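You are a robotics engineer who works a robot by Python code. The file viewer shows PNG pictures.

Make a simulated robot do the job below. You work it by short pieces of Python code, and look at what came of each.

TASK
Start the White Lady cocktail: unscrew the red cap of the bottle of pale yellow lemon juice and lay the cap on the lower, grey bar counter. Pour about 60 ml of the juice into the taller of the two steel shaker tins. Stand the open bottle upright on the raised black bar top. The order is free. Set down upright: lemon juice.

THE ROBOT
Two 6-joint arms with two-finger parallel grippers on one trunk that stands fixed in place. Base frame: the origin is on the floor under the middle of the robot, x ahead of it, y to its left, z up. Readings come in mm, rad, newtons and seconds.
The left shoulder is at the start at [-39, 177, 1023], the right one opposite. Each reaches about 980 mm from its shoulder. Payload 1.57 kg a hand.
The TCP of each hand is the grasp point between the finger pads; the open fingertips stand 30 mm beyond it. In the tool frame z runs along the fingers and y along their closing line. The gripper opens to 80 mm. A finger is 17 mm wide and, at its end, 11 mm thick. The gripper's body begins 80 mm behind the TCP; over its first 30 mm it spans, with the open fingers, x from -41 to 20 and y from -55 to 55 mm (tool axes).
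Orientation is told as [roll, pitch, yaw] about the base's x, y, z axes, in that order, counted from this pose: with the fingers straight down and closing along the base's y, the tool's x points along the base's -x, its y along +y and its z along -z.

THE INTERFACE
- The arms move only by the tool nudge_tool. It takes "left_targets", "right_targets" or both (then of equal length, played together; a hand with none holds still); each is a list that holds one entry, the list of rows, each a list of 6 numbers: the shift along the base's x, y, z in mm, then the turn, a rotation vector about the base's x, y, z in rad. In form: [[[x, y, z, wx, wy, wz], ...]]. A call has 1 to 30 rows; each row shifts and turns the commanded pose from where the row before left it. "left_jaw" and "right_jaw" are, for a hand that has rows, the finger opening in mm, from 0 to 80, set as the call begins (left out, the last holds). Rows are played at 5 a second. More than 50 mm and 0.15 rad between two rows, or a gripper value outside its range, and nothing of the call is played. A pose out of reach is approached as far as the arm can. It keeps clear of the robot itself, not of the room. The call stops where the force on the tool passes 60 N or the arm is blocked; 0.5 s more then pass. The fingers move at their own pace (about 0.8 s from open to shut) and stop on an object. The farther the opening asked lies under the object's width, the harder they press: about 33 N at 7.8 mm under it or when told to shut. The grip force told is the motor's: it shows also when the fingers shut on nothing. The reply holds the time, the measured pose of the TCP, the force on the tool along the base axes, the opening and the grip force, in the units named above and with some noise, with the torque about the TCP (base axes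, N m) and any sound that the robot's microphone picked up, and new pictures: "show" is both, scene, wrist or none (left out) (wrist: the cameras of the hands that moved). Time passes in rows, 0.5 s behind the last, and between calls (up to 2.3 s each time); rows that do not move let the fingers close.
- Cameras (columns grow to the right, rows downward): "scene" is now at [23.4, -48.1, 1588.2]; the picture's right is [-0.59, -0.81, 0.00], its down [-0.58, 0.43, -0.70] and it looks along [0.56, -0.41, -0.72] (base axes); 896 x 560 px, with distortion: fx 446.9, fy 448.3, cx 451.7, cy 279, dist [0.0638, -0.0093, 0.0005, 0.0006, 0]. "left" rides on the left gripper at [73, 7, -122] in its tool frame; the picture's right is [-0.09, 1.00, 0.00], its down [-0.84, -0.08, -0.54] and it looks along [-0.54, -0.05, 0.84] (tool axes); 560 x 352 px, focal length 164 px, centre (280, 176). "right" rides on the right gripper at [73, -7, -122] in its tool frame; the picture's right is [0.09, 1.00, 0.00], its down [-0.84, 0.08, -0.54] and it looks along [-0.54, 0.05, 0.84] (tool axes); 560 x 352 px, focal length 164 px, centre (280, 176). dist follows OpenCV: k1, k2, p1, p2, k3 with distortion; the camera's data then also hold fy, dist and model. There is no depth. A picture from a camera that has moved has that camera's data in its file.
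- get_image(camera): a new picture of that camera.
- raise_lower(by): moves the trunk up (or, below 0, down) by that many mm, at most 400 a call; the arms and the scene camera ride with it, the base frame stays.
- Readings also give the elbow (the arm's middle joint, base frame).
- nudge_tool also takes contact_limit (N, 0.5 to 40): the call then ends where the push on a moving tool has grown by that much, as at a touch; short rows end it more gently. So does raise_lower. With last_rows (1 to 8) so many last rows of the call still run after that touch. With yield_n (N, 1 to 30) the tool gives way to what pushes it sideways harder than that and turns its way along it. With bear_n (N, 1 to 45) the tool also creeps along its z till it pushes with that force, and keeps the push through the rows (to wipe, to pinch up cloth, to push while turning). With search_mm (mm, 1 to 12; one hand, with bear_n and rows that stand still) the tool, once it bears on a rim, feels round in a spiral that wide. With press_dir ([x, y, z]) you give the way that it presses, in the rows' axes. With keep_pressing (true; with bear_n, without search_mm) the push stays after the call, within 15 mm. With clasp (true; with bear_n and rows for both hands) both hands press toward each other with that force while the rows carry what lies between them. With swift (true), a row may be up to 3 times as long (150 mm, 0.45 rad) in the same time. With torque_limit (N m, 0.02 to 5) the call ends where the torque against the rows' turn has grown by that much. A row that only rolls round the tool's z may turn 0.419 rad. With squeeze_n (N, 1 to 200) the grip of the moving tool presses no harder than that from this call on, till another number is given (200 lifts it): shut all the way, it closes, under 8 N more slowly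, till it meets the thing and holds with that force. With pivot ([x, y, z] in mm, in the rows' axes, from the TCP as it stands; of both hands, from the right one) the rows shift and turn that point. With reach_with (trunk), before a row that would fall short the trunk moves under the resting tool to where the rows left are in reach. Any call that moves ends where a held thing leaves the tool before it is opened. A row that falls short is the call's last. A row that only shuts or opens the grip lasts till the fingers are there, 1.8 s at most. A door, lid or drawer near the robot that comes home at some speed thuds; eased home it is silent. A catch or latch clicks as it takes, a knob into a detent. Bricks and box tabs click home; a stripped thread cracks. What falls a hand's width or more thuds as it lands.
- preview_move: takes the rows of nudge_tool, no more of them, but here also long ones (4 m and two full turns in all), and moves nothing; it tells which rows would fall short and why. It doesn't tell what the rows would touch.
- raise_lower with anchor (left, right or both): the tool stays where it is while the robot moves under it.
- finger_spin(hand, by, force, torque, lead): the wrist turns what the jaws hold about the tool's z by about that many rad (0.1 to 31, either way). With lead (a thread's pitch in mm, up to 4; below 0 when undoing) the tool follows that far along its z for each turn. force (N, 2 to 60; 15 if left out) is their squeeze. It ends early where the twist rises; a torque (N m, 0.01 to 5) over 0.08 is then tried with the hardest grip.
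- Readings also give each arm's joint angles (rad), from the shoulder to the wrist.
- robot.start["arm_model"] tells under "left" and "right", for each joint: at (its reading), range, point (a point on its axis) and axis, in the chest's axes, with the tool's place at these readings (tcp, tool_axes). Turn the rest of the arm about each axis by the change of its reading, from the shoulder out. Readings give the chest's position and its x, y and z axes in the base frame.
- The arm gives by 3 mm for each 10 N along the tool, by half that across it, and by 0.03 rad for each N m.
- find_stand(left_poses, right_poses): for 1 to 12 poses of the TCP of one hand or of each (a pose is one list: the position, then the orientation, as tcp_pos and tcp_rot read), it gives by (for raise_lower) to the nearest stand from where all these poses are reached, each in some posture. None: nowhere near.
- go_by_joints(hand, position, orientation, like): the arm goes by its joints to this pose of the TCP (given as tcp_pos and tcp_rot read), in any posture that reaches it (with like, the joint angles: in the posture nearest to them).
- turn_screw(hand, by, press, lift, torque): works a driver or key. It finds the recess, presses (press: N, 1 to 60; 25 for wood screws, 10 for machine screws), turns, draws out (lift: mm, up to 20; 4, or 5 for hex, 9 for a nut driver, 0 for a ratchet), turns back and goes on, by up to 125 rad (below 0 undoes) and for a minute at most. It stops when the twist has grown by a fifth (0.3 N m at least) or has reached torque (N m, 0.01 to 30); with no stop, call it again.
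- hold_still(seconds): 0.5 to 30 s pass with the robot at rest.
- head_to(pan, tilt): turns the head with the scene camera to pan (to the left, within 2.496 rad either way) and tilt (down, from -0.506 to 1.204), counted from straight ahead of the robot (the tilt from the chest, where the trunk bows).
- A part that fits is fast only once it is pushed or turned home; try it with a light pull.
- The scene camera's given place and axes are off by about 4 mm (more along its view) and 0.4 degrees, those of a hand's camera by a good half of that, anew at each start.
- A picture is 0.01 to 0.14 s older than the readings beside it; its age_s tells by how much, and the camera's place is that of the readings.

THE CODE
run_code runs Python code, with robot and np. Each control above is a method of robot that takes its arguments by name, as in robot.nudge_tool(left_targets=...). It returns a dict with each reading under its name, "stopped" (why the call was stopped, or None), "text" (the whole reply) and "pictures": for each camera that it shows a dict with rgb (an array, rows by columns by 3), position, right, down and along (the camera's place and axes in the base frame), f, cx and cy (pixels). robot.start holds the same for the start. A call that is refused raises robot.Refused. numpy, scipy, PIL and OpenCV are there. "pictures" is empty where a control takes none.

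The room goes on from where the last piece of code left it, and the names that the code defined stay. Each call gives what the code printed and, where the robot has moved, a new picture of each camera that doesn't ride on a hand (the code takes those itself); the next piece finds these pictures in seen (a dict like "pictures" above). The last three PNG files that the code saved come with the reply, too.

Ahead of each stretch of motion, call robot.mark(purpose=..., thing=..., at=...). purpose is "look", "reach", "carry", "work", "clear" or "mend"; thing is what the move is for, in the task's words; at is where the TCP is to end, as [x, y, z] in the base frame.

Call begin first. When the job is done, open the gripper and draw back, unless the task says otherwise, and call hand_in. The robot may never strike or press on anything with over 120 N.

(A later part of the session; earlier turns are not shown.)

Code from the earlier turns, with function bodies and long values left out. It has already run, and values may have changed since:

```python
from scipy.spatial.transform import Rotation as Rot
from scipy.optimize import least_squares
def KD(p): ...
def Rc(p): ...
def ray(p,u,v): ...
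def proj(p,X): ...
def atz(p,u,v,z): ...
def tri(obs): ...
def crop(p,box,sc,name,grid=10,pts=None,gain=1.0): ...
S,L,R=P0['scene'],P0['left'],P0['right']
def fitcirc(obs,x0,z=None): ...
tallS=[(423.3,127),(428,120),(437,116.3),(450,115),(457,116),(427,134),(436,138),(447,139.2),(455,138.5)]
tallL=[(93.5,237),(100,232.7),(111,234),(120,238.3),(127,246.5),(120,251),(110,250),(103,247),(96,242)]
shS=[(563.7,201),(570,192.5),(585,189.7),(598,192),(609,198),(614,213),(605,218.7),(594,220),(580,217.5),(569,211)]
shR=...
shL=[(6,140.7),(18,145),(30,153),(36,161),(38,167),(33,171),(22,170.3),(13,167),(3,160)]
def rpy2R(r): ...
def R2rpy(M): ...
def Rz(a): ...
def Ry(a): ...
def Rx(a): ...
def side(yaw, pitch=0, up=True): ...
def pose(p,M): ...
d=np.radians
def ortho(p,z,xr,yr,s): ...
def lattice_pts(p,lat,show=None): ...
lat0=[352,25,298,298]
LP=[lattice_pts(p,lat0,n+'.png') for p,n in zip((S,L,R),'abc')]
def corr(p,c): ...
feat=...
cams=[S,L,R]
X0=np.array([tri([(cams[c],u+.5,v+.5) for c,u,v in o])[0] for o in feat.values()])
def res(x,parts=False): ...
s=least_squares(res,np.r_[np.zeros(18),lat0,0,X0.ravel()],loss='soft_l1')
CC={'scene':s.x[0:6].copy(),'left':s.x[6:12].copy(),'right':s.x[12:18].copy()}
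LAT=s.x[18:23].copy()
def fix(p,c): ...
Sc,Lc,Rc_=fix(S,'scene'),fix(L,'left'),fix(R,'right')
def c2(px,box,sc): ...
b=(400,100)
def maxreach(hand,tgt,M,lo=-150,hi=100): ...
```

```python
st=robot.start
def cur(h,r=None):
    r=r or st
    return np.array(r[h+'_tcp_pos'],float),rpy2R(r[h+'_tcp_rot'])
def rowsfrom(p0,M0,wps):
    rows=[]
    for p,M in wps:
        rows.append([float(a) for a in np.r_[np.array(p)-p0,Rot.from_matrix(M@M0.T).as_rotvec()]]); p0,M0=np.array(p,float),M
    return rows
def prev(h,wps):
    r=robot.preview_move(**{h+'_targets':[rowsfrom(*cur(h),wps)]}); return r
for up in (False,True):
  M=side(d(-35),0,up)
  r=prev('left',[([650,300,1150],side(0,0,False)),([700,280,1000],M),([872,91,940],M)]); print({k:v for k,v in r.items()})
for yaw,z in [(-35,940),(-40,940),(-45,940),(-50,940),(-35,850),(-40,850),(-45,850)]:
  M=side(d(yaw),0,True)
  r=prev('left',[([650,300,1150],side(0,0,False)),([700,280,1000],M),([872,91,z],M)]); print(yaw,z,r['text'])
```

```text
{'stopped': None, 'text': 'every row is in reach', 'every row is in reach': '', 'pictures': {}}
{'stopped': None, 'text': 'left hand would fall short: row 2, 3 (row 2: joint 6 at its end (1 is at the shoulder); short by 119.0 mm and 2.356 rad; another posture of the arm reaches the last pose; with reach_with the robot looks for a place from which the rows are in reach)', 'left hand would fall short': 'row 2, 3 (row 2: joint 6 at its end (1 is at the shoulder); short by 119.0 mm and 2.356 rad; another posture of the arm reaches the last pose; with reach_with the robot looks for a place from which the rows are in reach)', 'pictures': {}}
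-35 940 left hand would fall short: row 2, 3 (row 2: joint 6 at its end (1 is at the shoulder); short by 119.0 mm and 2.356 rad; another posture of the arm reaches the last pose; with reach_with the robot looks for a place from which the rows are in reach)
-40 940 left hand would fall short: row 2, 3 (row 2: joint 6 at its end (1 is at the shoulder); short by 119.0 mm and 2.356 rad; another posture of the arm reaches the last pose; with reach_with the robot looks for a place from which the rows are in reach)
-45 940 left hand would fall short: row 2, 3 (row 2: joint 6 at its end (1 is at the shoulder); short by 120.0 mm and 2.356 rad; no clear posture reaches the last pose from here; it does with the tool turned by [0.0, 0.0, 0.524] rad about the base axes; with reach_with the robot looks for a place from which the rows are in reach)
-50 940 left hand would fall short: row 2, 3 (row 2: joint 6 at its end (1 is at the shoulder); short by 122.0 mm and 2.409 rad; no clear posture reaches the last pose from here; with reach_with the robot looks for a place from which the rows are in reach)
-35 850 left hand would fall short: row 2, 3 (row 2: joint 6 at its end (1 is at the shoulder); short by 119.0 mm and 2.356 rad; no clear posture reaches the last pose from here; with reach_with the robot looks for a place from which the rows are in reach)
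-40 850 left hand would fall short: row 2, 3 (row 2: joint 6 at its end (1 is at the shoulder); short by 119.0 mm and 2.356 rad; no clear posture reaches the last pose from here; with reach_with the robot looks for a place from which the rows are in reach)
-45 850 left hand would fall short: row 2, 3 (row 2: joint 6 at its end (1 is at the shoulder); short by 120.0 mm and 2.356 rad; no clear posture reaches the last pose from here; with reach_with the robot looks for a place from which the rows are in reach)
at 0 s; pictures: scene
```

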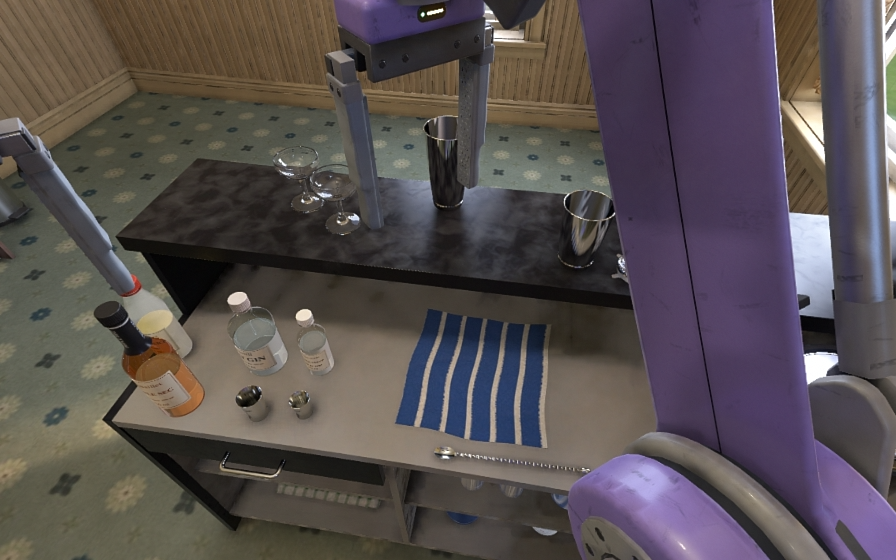

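```python
B0=np.array([[0,0,1.],[0,1,0],[-1,0,0]])
L1,L2=343.2,316.8
def chest(r=None):
    r=r or st
    return np.array(r['chest position'],float),np.array(r['chest axes'],float).T
def fk(h,q,r=None):
    C,A=chest(r); sg=1 if h=='left' else -1
    a=sg*q[0]; u=np.array([np.cos(a),np.sin(a),0]); z=np.array([0,0,1.])
    sh=np.array([30,176.6*sg,0]); el=sh+L1*(np.sin(q[1])*u+np.cos(q[1])*z); p4=el+L2*(np.sin(q[3])*u+np.cos(q[3])*z); wc=p4+100*u
    M=Rz(a)@Rx(-sg*q[4])@Ry(q[5])@Rx(-sg*q[6])@B0
    return dict(sh=C+A@sh,el=C+A@el,p4=C+A@p4,wc=C+A@wc,tcp=C+A@(wc+220*M[:,2]),M=A@M)
def ik(h,p,M,near=None,r=None):
    C,A=chest(r); sg=1 if h=='left' else -1
    Mc=A.T@M; w=A.T@(np.array(p,float)-C)-220*Mc[:,2]-np.array([30,176.6*sg,0])
    a=np.arctan2(w[1],w[0]); rr=np.hypot(w[0],w[1])-100; D=np.hypot(rr,w[2]); th=np.arctan2(rr,w[2])
    Dc=min(D,L1+L2-1e-6)
    q1=th-np.arccos(np.clip((L1**2+Dc**2-L2**2)/(2*L1*Dc),-1,1)); q3=th+np.arccos(np.clip((L2**2+Dc**2-L1**2)/(2*L2*Dc),-1,1))
    e=Rot.from_matrix(Rz(-a)@Mc@B0.T).as_euler('XYX')
    wr=lambda x:(x+np.pi)%(2*np.pi)-np.pi
    sols=[np.array([sg*a,q1,0,q3,-sg*e[0],e[1],-sg*e[2]]),np.array([sg*a,q1,0,q3,wr(-sg*e[0]+np.pi),-e[1],wr(-sg*e[2]+np.pi)])]
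    if near is None: return sols,D
    return min(sols,key=lambda q:np.abs(q-near).sum()),D
for h in ('left','right'):
    f=fk(h,st[h+'_joint angles']); print(f['tcp'],f['el'],R2rpy(f['M'])); print(ik(h,*cur(h)))
for yaw,z in [(-36,940),(-38,940),(-40,940),(-42,940),(-44,940),(-46,940),(-30,850),(-33,850),(-36,850)]:
  M=side(d(yaw),0,False)
  r=prev('left',[([650,300,1150],side(0,0,False)),([700,280,1000],M),([872,91,z],M)]); q,D=ik('left',[872,91,z],M); print(yaw,z,round(D),q[0],r['text'])
for yaw,z in [(28,940),(35,940),(40,940),(25,850),(30,850),(35,850),(40,850)]:
  M=side(d(yaw),d(8),False)
  r=prev('right',[([650,-200,1150],side(0,0.3,False)),([700,-50,1000],M),([872,91,z],M)]); q,D=ik('right',[872,91,z],M); print(yaw,z,round(D),q[0],r['text'])
```

```text
[ 346.176   47.497 1369.49 ] [  74.313  145.767 1346.038] [ 0. -0. -0.]
([array([-0.384,  0.246,  0.   ,  0.542, -0.042,  1.468,  0.387]), array([-0.384,  0.246,  0.   ,  0.542,  3.1  , -1.468, -2.754])], np.float64(652.8046822209977))
[ 277.67  -211.567 1394.122] [   0.062 -176.347 1364.693] [ 0.    -0.    -0.001]
([array([ 0.137,  0.007,  0.   ,  0.498,  0.014,  1.46 , -0.138]), array([ 0.137,  0.007,  0.   ,  0.498, -3.127, -1.46 ,  3.004])], np.float64(640.2813262299406))
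-36 940 640 [ 0.059  1.335  0.     1.833  1.711  0.695 -1.744] every row is in reach
-38 940 645 [ 0.067  1.365  0.     1.799  1.701  0.737 -1.736] every row is in reach
-40 940 650 [ 0.074  1.403  0.     1.756  1.692  0.779 -1.729] every row is in reach
-42 940 655 [ 0.081  1.456  0.     1.697  1.684  0.82  -1.722] every row is in reach
-44 940 661 [ 0.088  1.571  0.     1.571  1.676  0.862 -1.717] left hand would fall short: row 3 (row 3: joint 2 at its end (1 is at the shoulder); short by 5.0 mm and 0.0 rad; no clear posture reaches the last pose from here; it does with the tool turned by [0.0, 0.0, 0.524] rad about the base axes; with reach_with the robot looks for a place from which the rows are in reach)
-46 940 667 [ 0.094  1.57   0.     1.57   1.669  0.903 -1.712] left hand would fall short: row 3 (row 3: joint 2 at its end (1 is at the shoulder); short by 12.0 mm and 0.0 rad; no clear posture reaches the last pose from here; it does with the tool turned by [0.0, 0.0, 0.524] rad about the base axes; with reach_with the robot looks for a place from which the rows are in reach)
-30 850 643 [ 0.033  1.497  0.     1.953  1.751  0.566 -1.779] left hand would fall short: row 3 (row 3: joint 2 at its end (1 is at the shoulder); short by 5.0 mm and 0.0 rad; the last pose is in reach with the trunk moved by -50.0 mm; with reach_with the robot looks for a place from which the rows are in reach)
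-33 850 649 [ 0.046  1.539  0.     1.902  1.729  0.63  -1.76 ] left hand would fall short: row 3 (row 3: joint 2 at its end (1 is at the shoulder); short by 13.0 mm and 0.0 rad; no clear posture reaches the last pose from here; with reach_with the robot looks for a place from which the rows are in reach)
-36 850 656 [ 0.058  1.605  0.     1.826  1.711  0.694 -1.744] left hand would fall short: row 3 (row 3: joint 2 at its end (1 is at the shoulder); short by 21.0 mm and 0.0 rad; no clear posture reaches the last pose from here; with reach_with the robot looks for a place from which the rows are in reach)
28 940 640 [-0.225  1.292  0.     1.786  1.41   0.262 -1.467] every row is in reach
35 940 649 [-0.191  1.35   0.     1.719  1.451  0.416 -1.524] every row is in reach
40 940 657 [-0.169  1.442  0.     1.617  1.462  0.525 -1.548] every row is in reach
25 850 650 [-0.237  1.497  0.     1.854  1.373  0.199 -1.423] right hand would fall short: row 3 (row 3: joint 2 at its end (1 is at the shoulder); short by 4.0 mm and 0.0 rad; no clear posture reaches the last pose from here; with reach_with the robot looks for a place from which the rows are in reach)
30 850 654 [-0.212  1.539  0.     1.804  1.428  0.309 -1.49 ] right hand would fall short: row 3 (row 3: joint 2 at its end (1 is at the shoulder); short by 8.0 mm and 0.0 rad; no clear posture reaches the last pose from here; with reach_with the robot looks for a place from which the rows are in reach)
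35 850 661 [-0.189  1.663  0.     1.663  1.451  0.419 -1.525] right hand would fall short: row 3 (row 3: joint 2 at its end (1 is at the shoulder); short by 15.0 mm and 0.0 rad; no clear posture reaches the last pose from here; with reach_with the robot looks for a place from which the rows are in reach)
40 850 669 [-0.167  1.66   0.     1.66   1.463  0.527 -1.548] right hand would fall short: row 3 (row 3: joint 2 at its end (1 is at the shoulder); short by 24.0 mm and 0.0 rad; no clear posture reaches the last pose from here; with reach_with the robot looks for a place from which the rows are in reach)
at 0 s; pictures: scene
```

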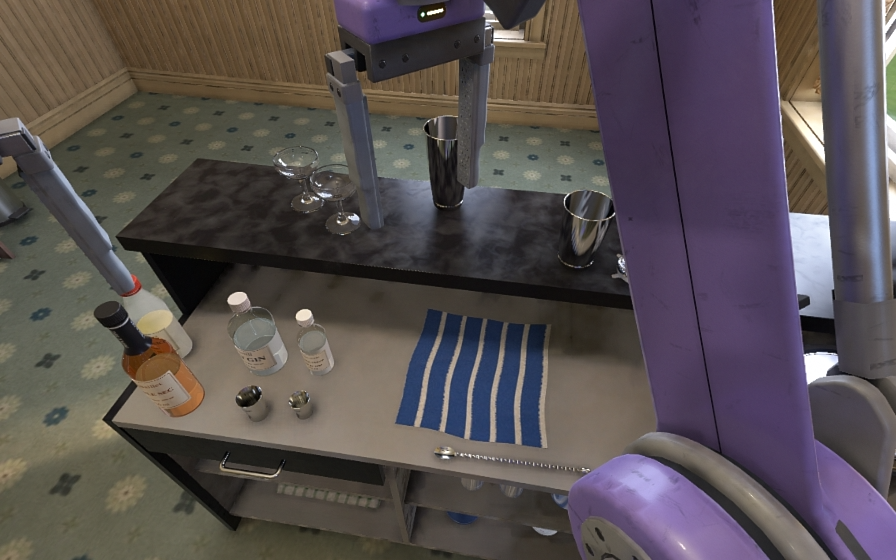

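```python
robot.mark(purpose='look',thing='bottle of lemon juice',at=st['left_tcp_pos'] if isinstance(st['left_tcp_pos'],list) else list(map(float,st['left_tcp_pos'])))
r=robot.head_to(pan=-0.2,tilt=0.72); st=r
print(r['text'])
S1=r['pictures']['scene']; print({a:b for a,b in S1.items() if a!='rgb'})
def recal(p,c,show=None):
    a=lattice_pts(corr(p,CC[c]),LAT[:4],show)
    W=np.c_[a[:,0]*LAT[2]/2,a[:,1]*LAT[3]/2,0*a[:,0]]@Rz(LAT[4]*1e-3).T+[LAT[0],LAT[1],0]
    e=proj(corr(p,CC[c]),W)-a[:,2:]
    print(len(a),'pts, mean err',e.mean(0),'rms',np.sqrt((e**2).mean()))
    return a
A1=recal(S1,'scene')
```

```text
time_s: 1.3
left_tcp_pos: [347.2, 47.0, 1368.6]
left_tcp_rot: [0.0, 0.0, 0.001]
left_force: [-0.4, -0.4, 0.6]
left_wrist_torque: [0.03, 0.01, 0.03]
left_opening: 80.2
left_grip_force: 0.0
left_joint angles: [-0.384, 0.246, 0.0, 0.538, -0.042, 1.468, 0.386]
left_elbow: [74.0, 144.6, 1342.3]
right_tcp_pos: [279.1, -210.9, 1393.7]
right_tcp_rot: [-0.001, -0.001, 0.0]
right_force: [0.4, 0.4, -0.1]
right_wrist_torque: [0.01, 0.01, 0.0]
right_opening: 80.0
right_grip_force: 0.0
right_joint angles: [0.141, 0.005, 0.0, 0.496, 0.016, 1.461, -0.141]
right_elbow: [2.4, -175.1, 1365.5]
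trunk travel left (down, up): [-303.0, 25.0]
chest position: [-69.4, 0.5, 1027.1]
chest axes: [[0.9939, 0.0, -0.1107], [0.0, 1.0, 0.0], [0.1107, 0.0, 0.9939]]
head pan, tilt: [-0.199, 0.719]
{'position': array([  41.3,  -16.8, 1595.1]), 'right': array([-0.198, -0.98 ,  0.   ]), 'down': array([-0.646,  0.13 , -0.752]), 'along': array([ 0.738, -0.149, -0.659]), 'f': 446.9, 'cx': 451.7, 'cy': 279.0, 'fy': 448.3, 'dist': array([ 0.064, -0.009,  0.001,  0.001,  0.   ]), 'model': 'radial', 'age_s': 0.121}
35 pts, mean err [ 0.201 -0.007] rms 0.38792955586047634
at 1 s; pictures: scene
```

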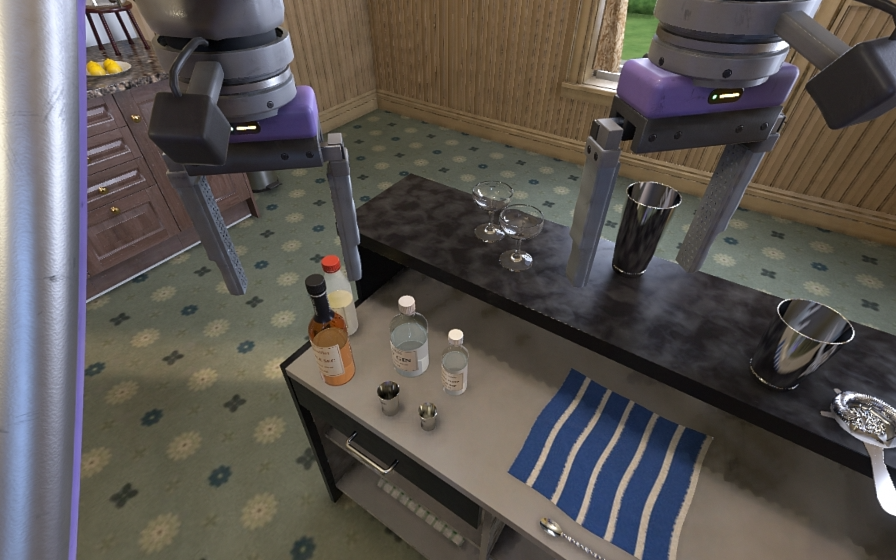

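```python
S1c=fix(S1,'scene')
def ring(c,r,z,n=40):
    th=np.linspace(0,2*np.pi,n,endpoint=False); return np.c_[c[0]+r*np.cos(th),c[1]+r*np.sin(th),z+0*th]
J=np.array([873,91.]); SEC=np.array([732,108.])
pts=np.vstack([ring(J,17,950,16),ring(J,32.4,730,20),ring(SEC,37.4,730,20),ring(SEC,18,1020,16)])
crop(S1c,(290,240,380,395),8,'a.png',pts=proj(S1c,pts))
crop(S1c,(595,170,700,285),10,'b.png',gain=1.4)
p,M=cur('left')
pts=[p+M@np.array(v) for v in [(20,y,z) for y in (-55,-45,-35,35,45,55) for z in (-80,-110,-140,-170)]+[(73,7,-122),(0,40,30),(0,-40,30)]]
crop(S1c,(110,0,400,310),4,'c.png',grid=0,pts=proj(S1c,pts),gain=1.4)
```

```text
at 1 s; pictures: a.png, b.png, c.png
```

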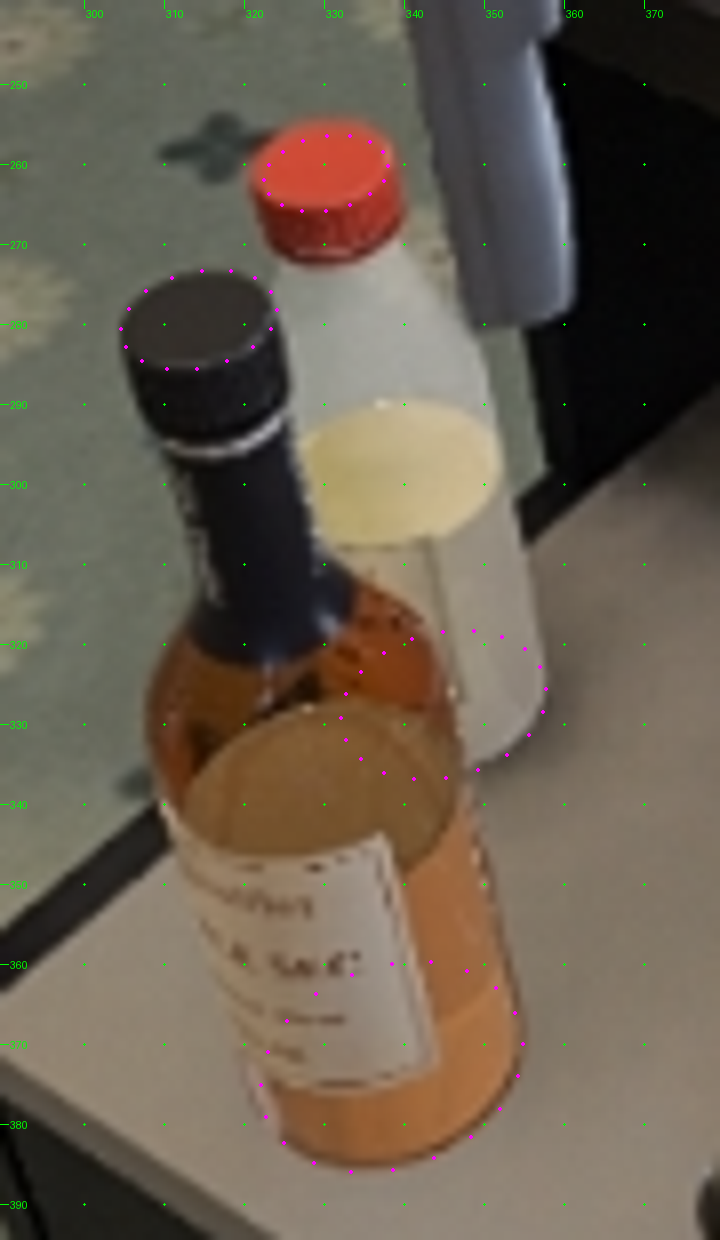

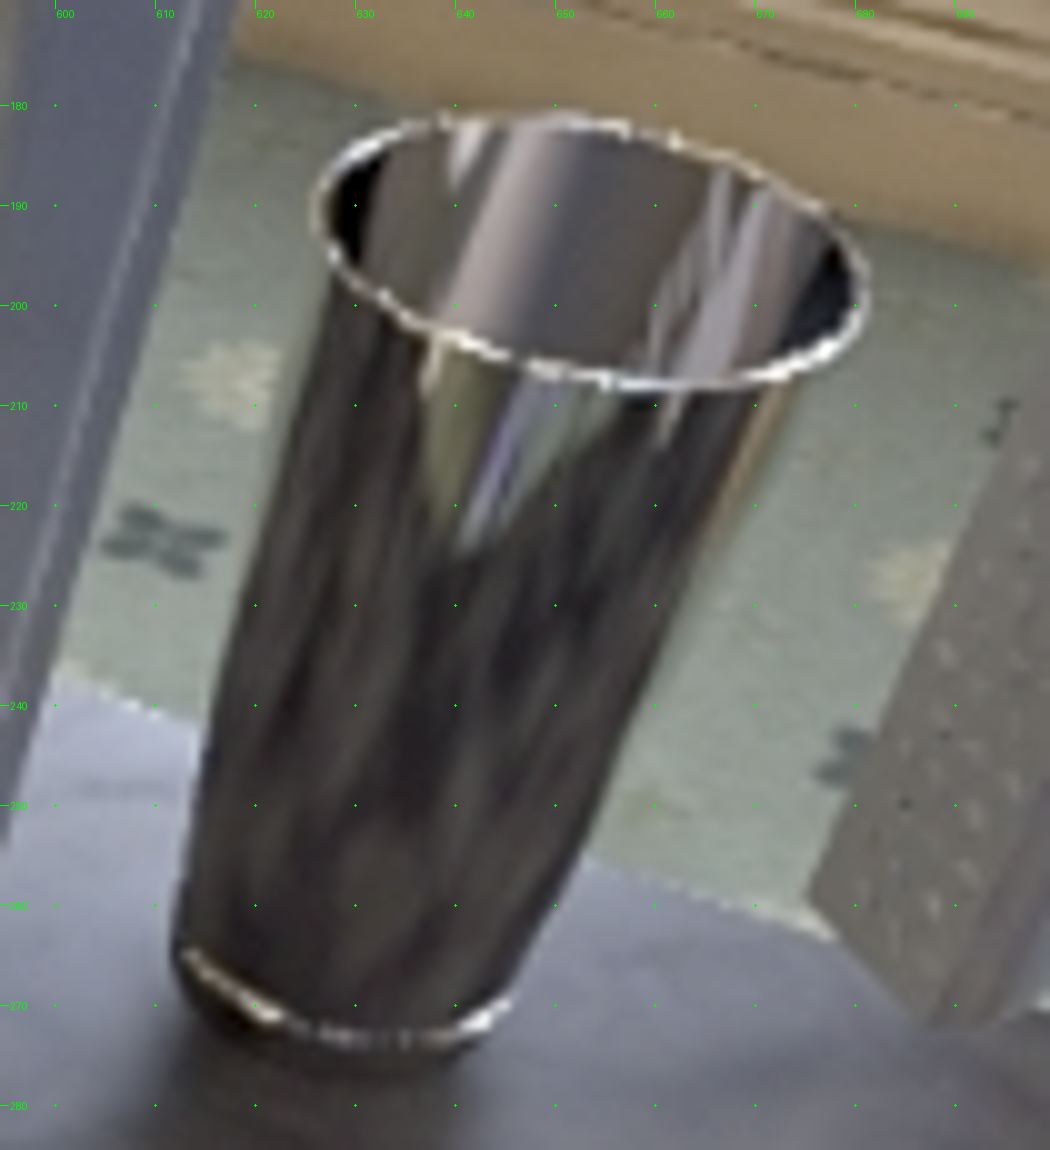

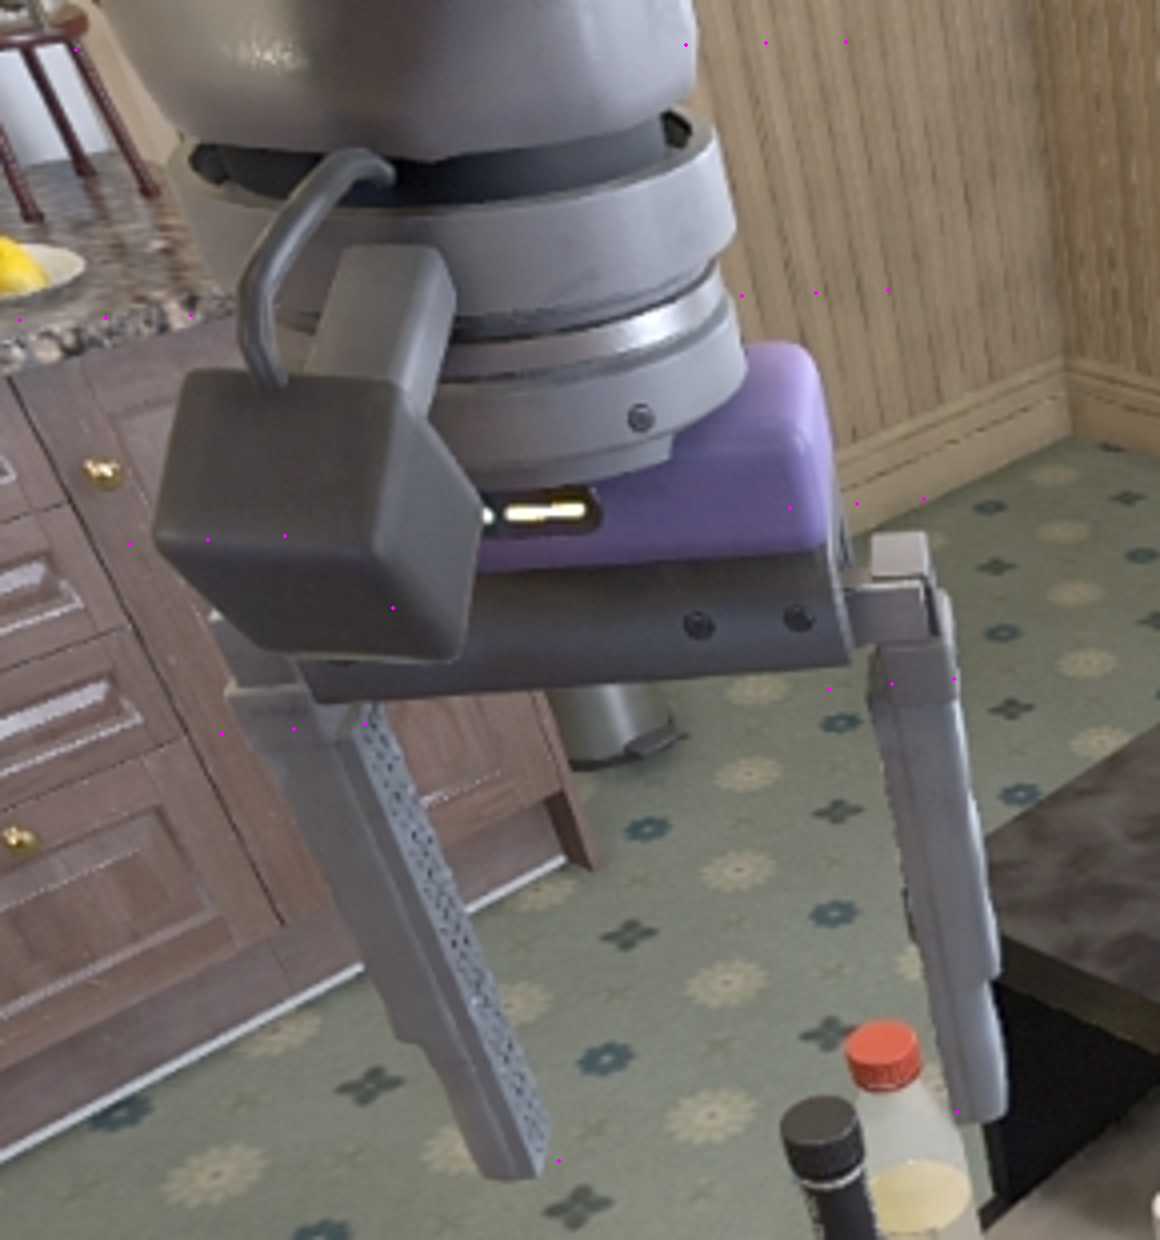

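```python
b=(290,240)
capS=c2([(249,178),(270,138),(325,118),(375,128),(394,158),(370,192),(315,208),(268,200)],b,8)
for z in (945,950,955): print('cap',z,fitcirc([(S1c,capS)],[873,91,19.],z=z))
b=(595,170)
tallS1=c2([(320,210),(350,155),(440,122),(540,118),(675,142),(820,208),(866,295),(820,352),(700,386),(605,381),(455,338),(340,258)],b,10)
tb1=c2([(175,965),(215,1015),(300,1055),(390,1070),(460,1060),(505,1020)],b,10)
for z in (1160,1170,1180): print('rim',z,fitcirc([(S1c,tallS1),(Sc,tallS)],[680,-520,47.],z=z))
for z in (990,1000): print('base',z,fitcirc([(S1c,tb1)],[680,-520,33.],z=z))
print(fitcirc([(S1c,tallS1),(Sc,tallS),(Lc,tallL)],[680,-520,47.,1170]))
from scipy.interpolate import CubicSpline,PchipInterpolator
from scipy.spatial.transform import RotationSpline,Slerp
def dense(start,wps,step=42,rstep=0.13):
    ps=np.array([start[0]]+[w[0] for w in wps],float); Ms=Rot.from_matrix(np.array([start[1]]+[w[1] for w in wps]))
    c=[max(np.linalg.norm(ps[i+1]-ps[i])/step,(Ms[i+1]*Ms[i].inv()).magnitude()/rstep,1e-3) for i in range(len(wps))]
    t=np.r_[0,np.cumsum(c)]; tt=np.linspace(0,t[-1],400)
    fp=PchipInterpolator(t,ps)
    qs=Ms.as_quat()
    for i in range(1,len(qs)):
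        if qs[i]@qs[i-1]<0: qs[i]*=-1
    fq=PchipInterpolator(t,qs)
    Pd=fp(tt); Md=Rot.from_quat(fq(tt))
    cost=np.r_[0,np.cumsum(np.maximum(np.linalg.norm(np.diff(Pd,axis=0),axis=1)/step,(Md[1:]*Md[:-1].inv()).magnitude()/rstep)+1e-9)]
    return fp,fq,tt,cost
def ramp(n,k=2):
    w=np.array([min(1,(i+1)/(k+1),(n-i)/(k+1)) for i in range(n)]); return w
def nrows(cost,k=2):
    n=1
    while ramp(n,k).sum()/ramp(n,k).max()<cost: n+=1
    return n
def path(start,wps,n=None,step=42,rstep=0.13,k=2):
    fp,fq,tt,cost=dense(start,wps,step,rstep); n=n or nrows(cost[-1],k)
    w=ramp(n,k); ts=np.interp(np.cumsum(w)/w.sum()*cost[-1],cost,tt)
    return [(fp(t),Rot.from_quat(fq(t)).as_matrix()) for t in ts]
def joints(h,pa,q=None,show=True):
    q=np.array(st[h+'_joint angles']) if q is None else q; out=[]
    for p,M in pa:
        q,D=ik(h,p,M,near=q); out.append(q)
        if show: print(np.round(p),q.round(2),round(D))
    return out
def brief(r):
    print('t',r['time_s'],'stopped',r['stopped'])
    for h in ('left','right'):
        print(h,r[h+'_tcp_pos'],r[h+'_tcp_rot'],'F',r[h+'_force'],'T',r[h+'_wrist_torque'],'open',r[h+'_opening'],r[h+'_grip_force'],'q',r[h+'_joint angles'])
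    print('chest',r['chest position'],{k:v for k,v in r.items() if k not in robot.start})
YG=d(-42); MG=side(YG,0,False)
pre1=np.r_[J,945]-MG[:,2]*130+MG[:,1]*18
pa=path(cur('left'),[([600,205,1190],side(d(-25),d(35),False)),(pre1,MG)])
joints('left',pa); rows=rowsfrom(*cur('left'),pa)
print(robot.preview_move(left_targets=[rows])['text'])
```

```text
cap 945 (array([884.3,  93.2,  20.3]), np.float64(0.08))
cap 950 (array([877.8,  92.3,  20.2]), np.float64(0.08))
cap 955 (array([871.4,  91.5,  20. ]), np.float64(0.08))
rim 1160 (array([ 689.8, -529.6,   46.8]), np.float64(0.23))
rim 1170 (array([ 674.7, -517.9,   45.6]), np.float64(0.27))
rim 1180 (array([ 659.5, -506.3,   44.4]), np.float64(0.36))
base 990 (array([ 688. , -528.6,   33.7]), np.float64(0.11))
base 1000 (array([ 677.3, -520.2,   33.1]), np.float64(0.11))
(array([ 689.6, -529.5,   46.8, 1160. ]), np.float64(0.26))
[ 357.   56. 1364.] [-0.36  0.2   0.    0.59 -0.05  1.43  0.34] 648
[ 376.   73. 1355.] [-0.3   0.13  0.    0.67 -0.05  1.35  0.25] 637
[ 404.   98. 1339.] [-0.21  0.05  0.    0.77 -0.03  1.23  0.1 ] 618
[ 433.  122. 1322.] [-0.11 -0.    0.    0.88  0.03  1.11 -0.06] 597
[ 462.  145. 1302.] [-0.02 -0.04  0.    0.99  0.13  1.01 -0.24] 574
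[ 492.  166. 1281.] [ 0.07 -0.05  0.    1.11  0.26  0.92 -0.43] 552
[ 522.  183. 1258.] [ 0.14 -0.04  0.    1.23  0.41  0.86 -0.62] 531
[ 552.  196. 1233.] [ 0.19 -0.    0.    1.36  0.58  0.83 -0.81] 513
[ 583.  204. 1206.] [ 0.22  0.06  0.    1.49  0.74  0.8  -0.97] 498
[ 613.  205. 1177.] [ 0.24  0.14  0.    1.62  0.88  0.79 -1.1 ] 489
[ 642.  205. 1147.] [ 0.24  0.25  0.    1.74  1.02  0.79 -1.23] 485
[ 669.  204. 1116.] [ 0.25  0.37  0.    1.85  1.16  0.8  -1.34] 487
[ 695.  203. 1083.] [ 0.25  0.5   0.    1.94  1.28  0.83 -1.44] 495
[ 720.  202. 1049.] [ 0.25  0.64  0.    2.02  1.39  0.86 -1.53] 510
[ 744.  199. 1015.] [ 0.25  0.79  0.    2.06  1.5   0.9  -1.6 ] 532
[767. 196. 980.] [ 0.24  0.95  0.    2.08  1.59  0.94 -1.66] 558
[781. 193. 957.] [ 0.24  1.07  0.    2.08  1.64  0.96 -1.69] 578
[788. 191. 945.] [ 0.24  1.13  0.    2.07  1.67  0.98 -1.7 ] 588
every row is in reach
at 1 s; pictures: scene
```

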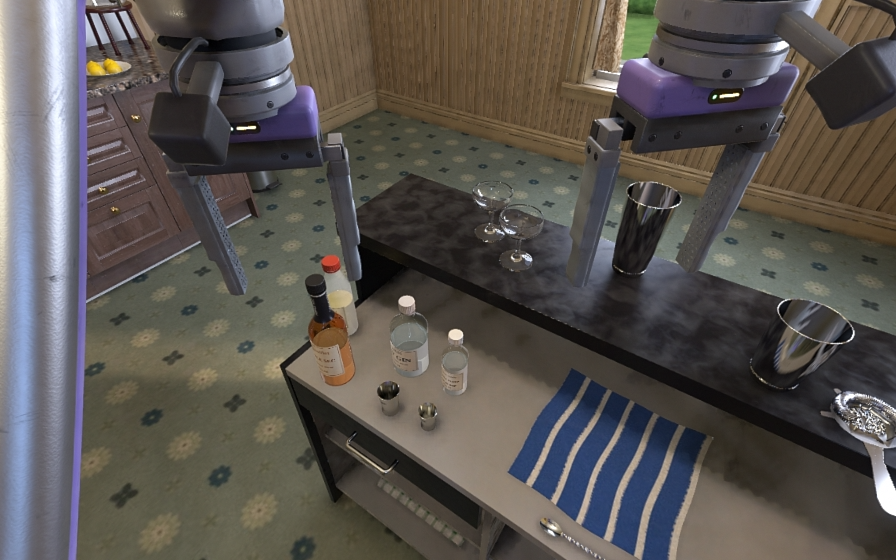

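```python
def fl(p): return [round(float(a),1) for a in p]
def go(left=None,right=None,**kw):
    global st
    a={}
    if left is not None: a['left_targets']=[rowsfrom(*cur('left'),left)]
    if right is not None: a['right_targets']=[rowsfrom(*cur('right'),right)]
    st=robot.nudge_tool(**a,**kw); brief(st); return st
def save(p,name,sc=2,gain=1.0): 
    H,W=p['rgb'].shape[:2]; crop(p,(0,0,W,H),sc,name,grid=0,gain=gain)
pa=path(cur('left'),[([600,235,1190],side(d(-25),d(35),False)),(pre1,MG)])
robot.mark(purpose='reach',thing='bottle of lemon juice',at=[868,96,944])
r=go(left=pa,left_jaw=64,show='both')
L2p=r['pictures']['left']; S2=r['pictures']['scene']; st2=r
save(L2p,'a.png',3,1.3)
```

```text
t 5.4 stopped None
left [787.2, 191.6, 945.1] [-2.901, -1.567, 2.168] F [0.5, -1.7, -0.3] T [0.02, 0.0, -0.02] open 64.1 0.1 q [0.239, 1.124, 0.0, 2.075, 1.676, 0.979, -1.703]
right [279.5, -210.7, 1393.8] [-0.001, -0.001, 0.0] F [0.2, -0.4, 0.4] T [-0.05, -0.01, -0.01] open 80.0 0.1 q [0.141, 0.005, 0.0, 0.496, 0.016, 1.461, -0.141]
chest [-69.0, 0.7, 1027.1] {"left joints allow a turn about the tool's z of": [1.222, -4.712]}
at 5 s; pictures: scene, a.png
```

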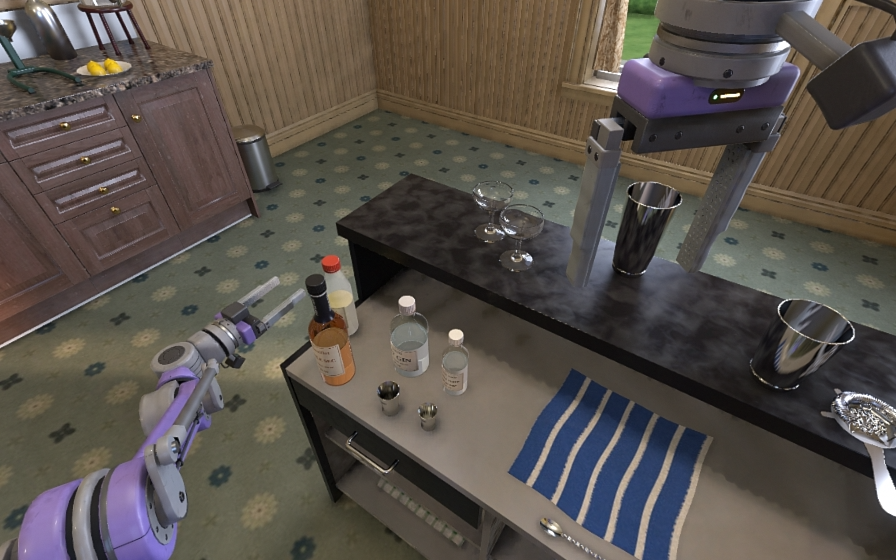

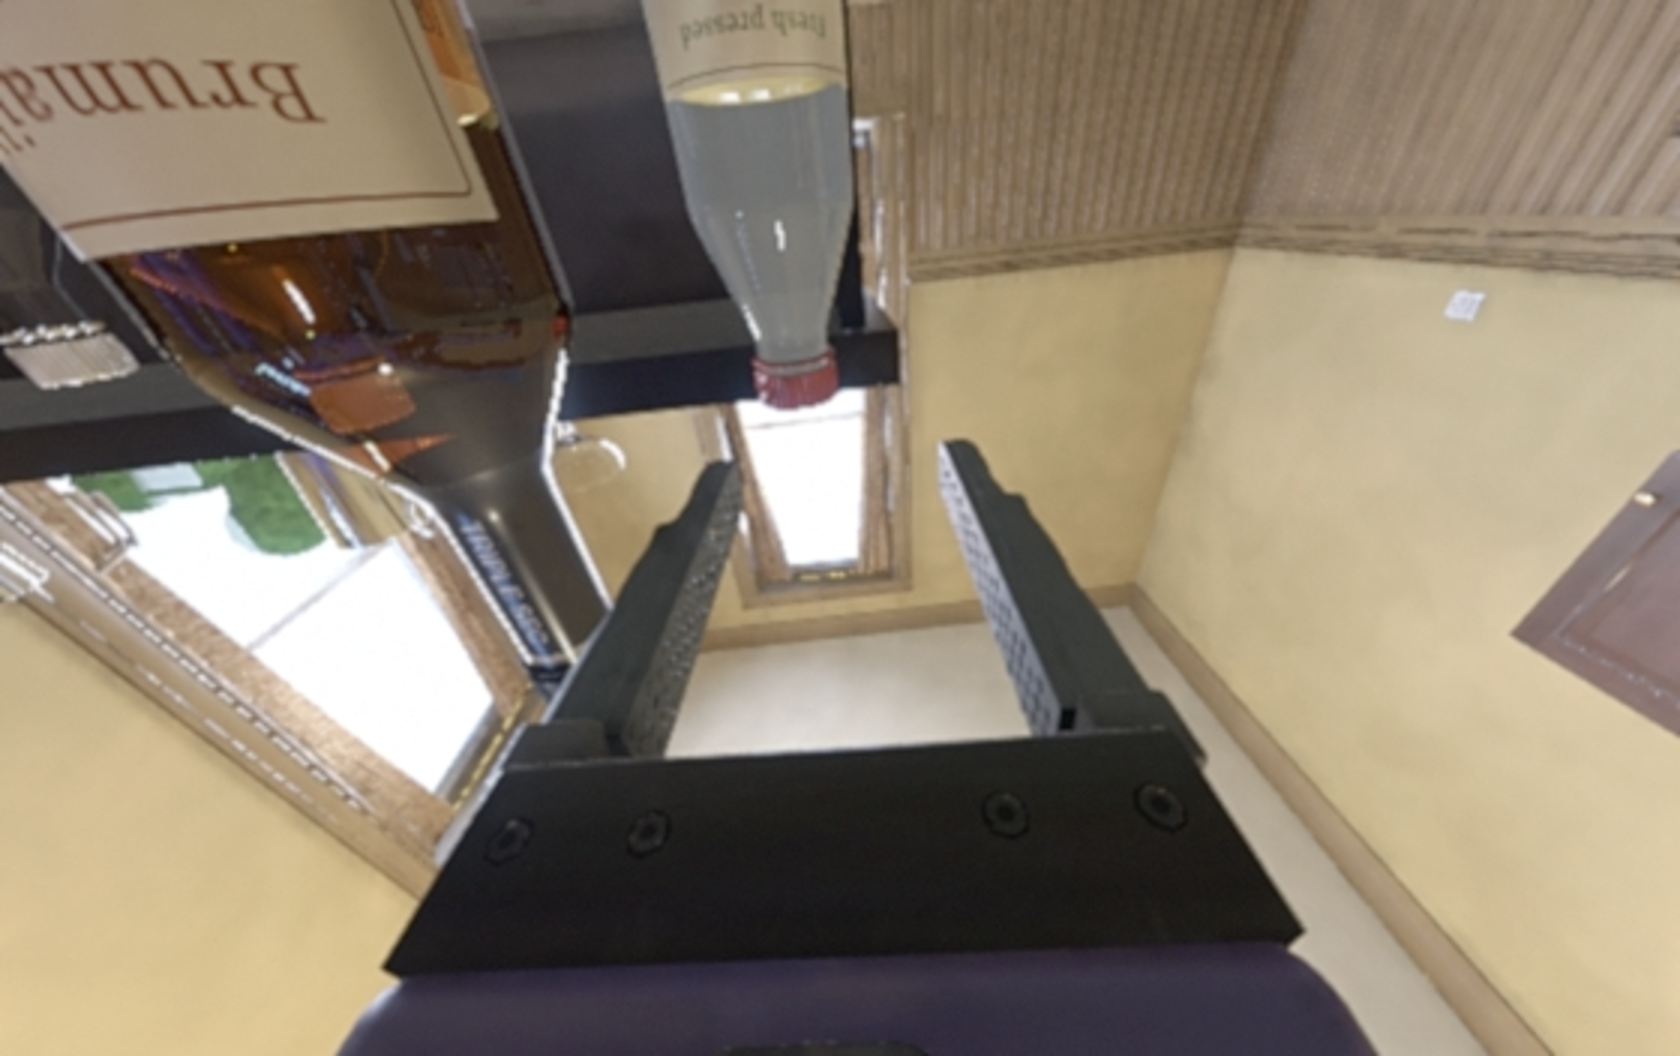

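```python
def avgimg(c,n=4):
    ps=[robot.get_image(camera=c)['pictures'][c] for i in range(n)]
    p=dict(ps[-1]); p['rgb']=np.mean([q['rgb'] for q in ps],0).round().astype(np.uint8); return p
L2c=fix(L2p,'left'); S2c=fix(S2,'scene')
pts=np.vstack([ring(J,20,953,16),ring(J,32,834,24),ring(SEC,37.4,870,30),ring(SEC,17,950,16)])
crop(L2c,(200,0,310,150),9,'a.png',pts=proj(L2c,pts),gain=1.3)
p,M=cur('left')
pts=[p+M@np.array(v) for v in [(x,y,30) for x in (-8.5,8.5) for y in (-32,32,-43,43)]]
crop(S2c,(140,240,370,420),6,'b.png',pts=proj(S2c,pts),gain=1.2)
print(L2c['position'])
```

```text
[705.72  276.746 873.532]
at 5 s; pictures: a.png, b.png
```

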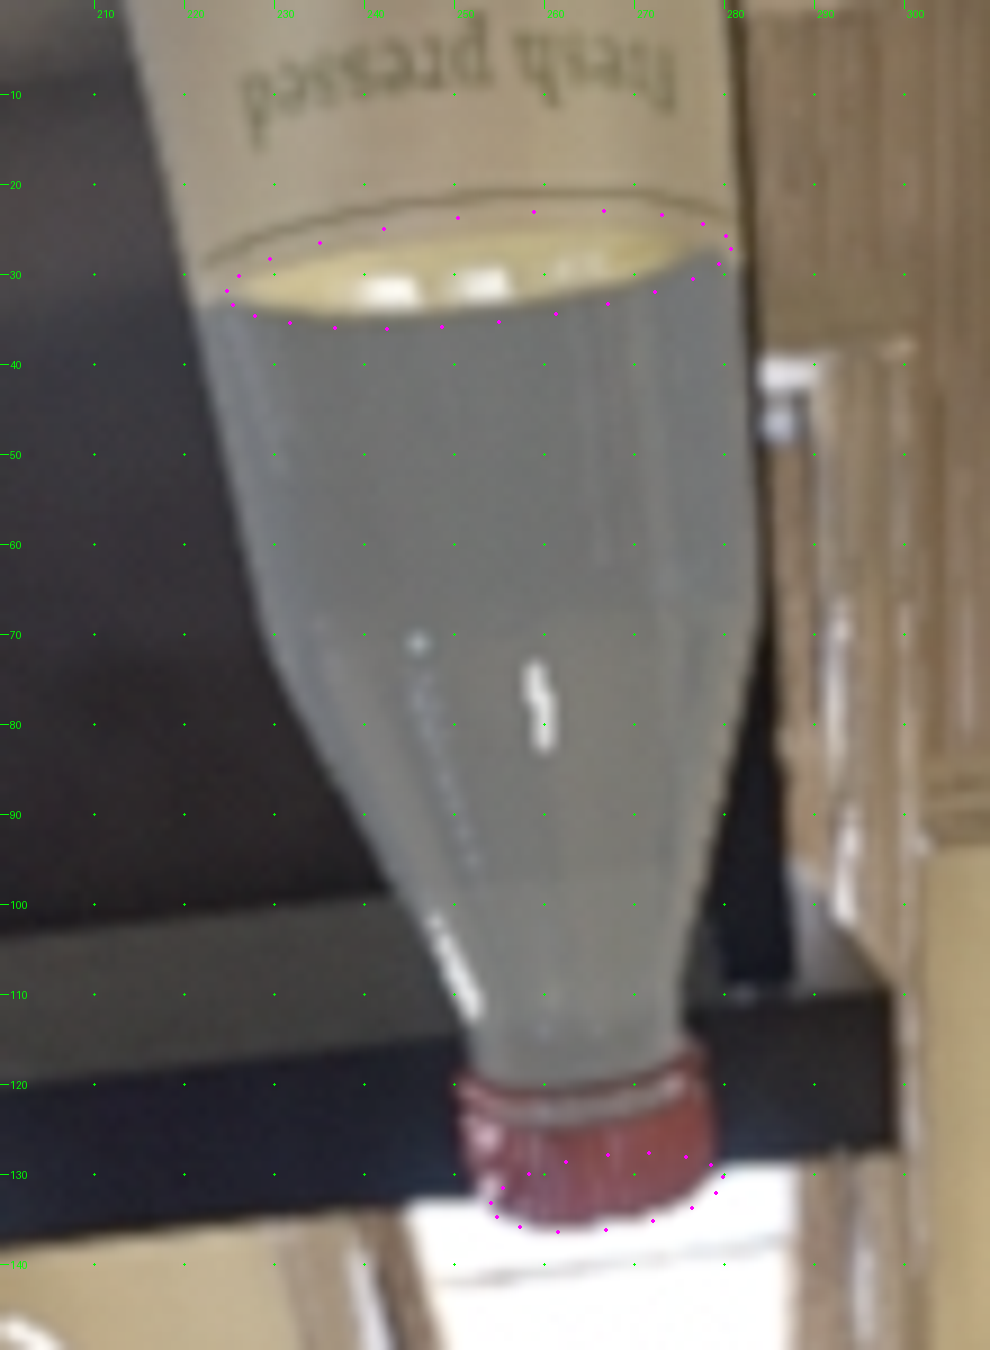

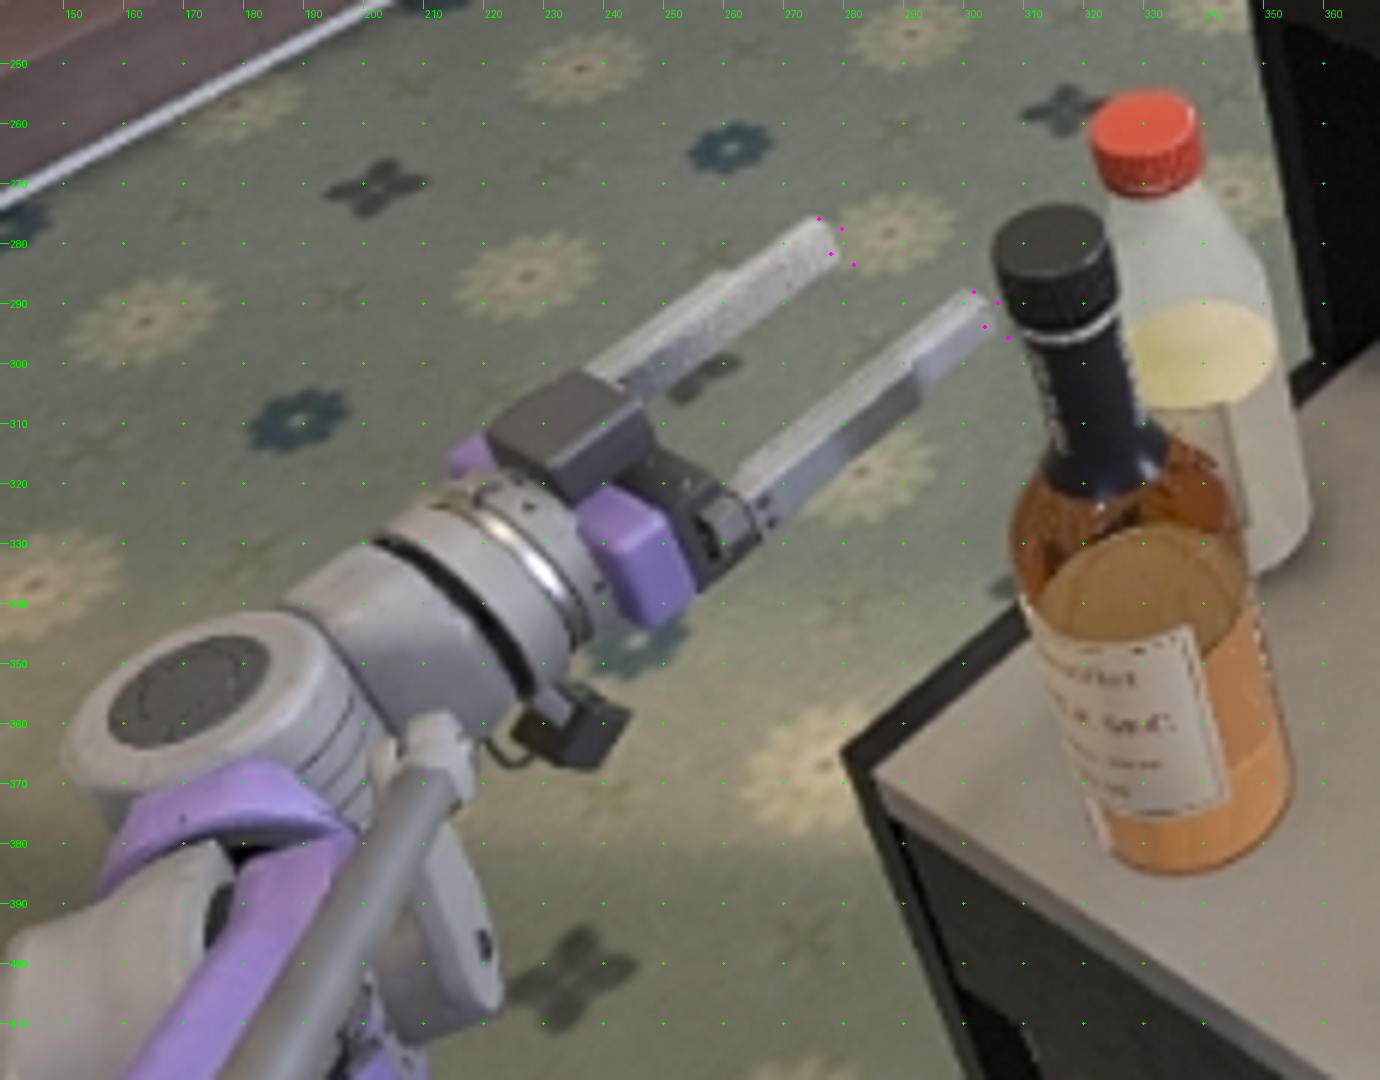

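```python
def sil(p,pts,c):
    out=[]
    for u,v in pts:
        o,dd=ray(p,u,v); h=dd[:2]; t=((c-o[:2])@h)/(h@h); X=o+t*dd
        out.append((round(X[2],1),round(float(np.cross(h/np.linalg.norm(h),X[:2]-c)),1)))
    return np.array(out)
b=(200,0)
lf=c2([(127,20),(160,160),(193,295),(225,445),(257,595),(275,665),(315,745),(355,825),(392,895),(432,965),(465,1030),(473,1065),(456,1090),(462,1140),(475,1190)],b,9)
rt=c2([(727,20),(733,160),(742,295),(749,445),(756,590),(751,660),(735,750),(718,840),(700,920),(684,1000),(683,1035),(703,1060),(714,1110),(717,1150)],b,9)
J=np.array([871.,89.])
print(sil(L2c,lf,J).T); print(sil(L2c,rt,J).T)
print('surf',fitcirc([(L2c,c2([(225,300),(270,313),(350,320),(450,317),(550,305),(640,283),(700,255)],b,9)),(Sc,c2([(615,400),(590,360),(535,348),(470,362),(400,405),(364,460),(390,505),(430,517),(500,505),(570,465)],(85,260),7))],[871,89,32.,834]))
def hit_cyl(p,u,v,c,r):
    o,dd=ray(p,u,v); h=dd[:2]; w=o[:2]-c; a=h@h; bq=2*w@h; cq=w@w-r*r
    t=(-bq-np.sqrt(bq*bq-4*a*cq))/(2*a); return o+t*dd
for n,q in dict(ringbot=(580,1085),ringtop=(580,1100),capbot=(583,1124),captop=(595,1224)).items(): print(n,hit_cyl(L2c,*c2([q],b,9)[0],J,20))
print('sec',sil(L2c,c2([(470,20),(570,310),(552,400),(545,470),(605,600),(80,260),(170,360),(300,445),(430,505),(520,650)],(0,0),3),SEC).T)
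lim=np.array(robot.start['arm_model']['left']['range'])
def marg(q): 
    m=np.minimum(q-lim[:,0],lim[:,1]-q); m[2]=9; return m.min()
out=[]
for x in range(480,660,30):
 for y in range(-150,60,30):
  for zb in range(760,960,30):
   for hr in (35,45,55,65):
    qr,Dr=ik('right',[x,y,zb+118],side(d(hr),0,False)); qr=qr[0]
    ql,Dl=ik('left',[x,y,zb+223+60],side(d(-30),d(90),False)); ql=ql[0]
    qs,Ds=ik('left',[x,y,zb+215],side(d(-55),0,False)); qs=qs[0]
    out.append((min(marg(qr),marg(ql),marg(qs),(655-Dl)/200),x,y,zb,hr,qr.round(2),qs.round(2),round(Dl)))
out.sort(key=lambda a:-a[0])
for o in out[:8]: print(o)
for o in [o for o in out if o[4]==45][:5]: print(o)
```

```text
[[809.6 821.4 833.7 848.5 864.7 872.8 882.8 893.4 903.3 913.9 924.1 929.6 933.  941.1 949.7]
 [-33.9 -33.7 -33.3 -33.4 -33.5 -33.1 -30.  -26.8 -23.4 -19.4 -16.2 -15.9 -19.3 -19.9 -19.3]]
[[814.1 826.2 838.9 854.2 870.2 878.4 889.4 901.  912.  923.6 928.9 933.1 941.3 948. ]
 [ 36.   35.7  35.7  35.4  35.1  33.7  30.5  26.9  23.   19.3  18.6  21.4  22.4  22.3]]
surf (array([872.4,  90.4,  31.9, 833. ]), np.float64(0.29))
ringbot [858.352 104.493 930.155]
ringtop [858.105 104.288 932.363]
capbot [858.058 104.248 936.007]
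captop [857.792 104.018 951.894]
sec [[832.5 890.5 913.5 933.7 987.8 868.9 886.4 908.1 932.6 990.5]
 [ 35.9  34.8  21.5  11.8  11.6 -42.6 -41.8 -33.5 -18.5 -19. ]]
(np.float64(0.3012773300878808), 480, 30, 910, 55, array([-0.07,  0.38,  0.  ,  2.6 ,  1.65,  0.9 , -1.71]), array([ 0.09,  0.1 ,  0.  ,  2.24,  1.64,  1.05, -1.7 ]), 595)
(np.float64(0.3012773300878808), 480, 30, 910, 65, array([-0.02,  0.43,  0.  ,  2.54,  1.62,  1.12, -1.69]), array([ 0.09,  0.1 ,  0.  ,  2.24,  1.64,  1.05, -1.7 ]), 595)
(np.float64(0.29246383580994895), 480, -30, 880, 65, array([ 0.12,  0.53,  0.  ,  2.62,  1.62,  1.26, -1.69]), array([-0.07,  0.17,  0.  ,  2.35,  1.65,  0.89, -1.71]), 590)
(np.float64(0.28973468987005846), 570, 30, 790, 65, array([-0.01,  0.89,  0.  ,  2.61,  1.62,  1.12, -1.69]), array([ 0.07,  0.59,  0.  ,  2.48,  1.64,  1.03, -1.7 ]), 597)
(np.float64(0.28765456168381204), 510, 30, 880, 65, array([-0.01,  0.56,  0.  ,  2.56,  1.62,  1.12, -1.69]), array([ 0.08,  0.24,  0.  ,  2.32,  1.64,  1.04, -1.7 ]), 597)
(np.float64(0.2875477376366309), 480, 0, 880, 65, array([ 0.06,  0.52,  0.  ,  2.63,  1.62,  1.19, -1.69]), array([ 0.01,  0.17,  0.  ,  2.36,  1.65,  0.97, -1.71]), 582)
(np.float64(0.28647640385292394), 480, 30, 880, 65, array([-0.02,  0.52,  0.  ,  2.63,  1.62,  1.12, -1.69]), array([ 0.09,  0.17,  0.  ,  2.35,  1.64,  1.05, -1.7 ]), 575)
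(np.float64(0.28116889834594017), 480, -60, 880, 65, array([ 0.19,  0.53,  0.  ,  2.61,  1.62,  1.33, -1.68]), array([-0.15,  0.18,  0.  ,  2.35,  1.66,  0.82, -1.72]), 599)
(np.float64(0.2663638319307311), 480, 30, 910, 45, array([-0.14,  0.34,  0.  ,  2.65,  1.7 ,  0.65, -1.75]), array([ 0.09,  0.1 ,  0.  ,  2.24,  1.64,  1.05, -1.7 ]), 595)
(np.float64(0.26220059789010364), 480, 0, 910, 45, array([-0.06,  0.33,  0.  ,  2.65,  1.69,  0.74, -1.74]), array([ 0.01,  0.09,  0.  ,  2.24,  1.65,  0.97, -1.71]), 601)
(np.float64(0.23038683292333814), 480, -30, 910, 45, array([ 0.03,  0.33,  0.  ,  2.65,  1.68,  0.82, -1.72]), array([-0.07,  0.09,  0.  ,  2.24,  1.65,  0.89, -1.71]), 609)
(np.float64(0.22104068444315006), 510, 30, 880, 45, array([-0.13,  0.49,  0.  ,  2.69,  1.7 ,  0.67, -1.75]), array([ 0.08,  0.24,  0.  ,  2.32,  1.64,  1.04, -1.7 ]), 597)
(np.float64(0.21611622387386475), 510, 0, 880, 45, array([-0.05,  0.48,  0.  ,  2.7 ,  1.69,  0.74, -1.74]), array([ 0.01,  0.24,  0.  ,  2.32,  1.65,  0.97, -1.71]), 604)
at 5 s; pictures: none, as the robot has not moved
```

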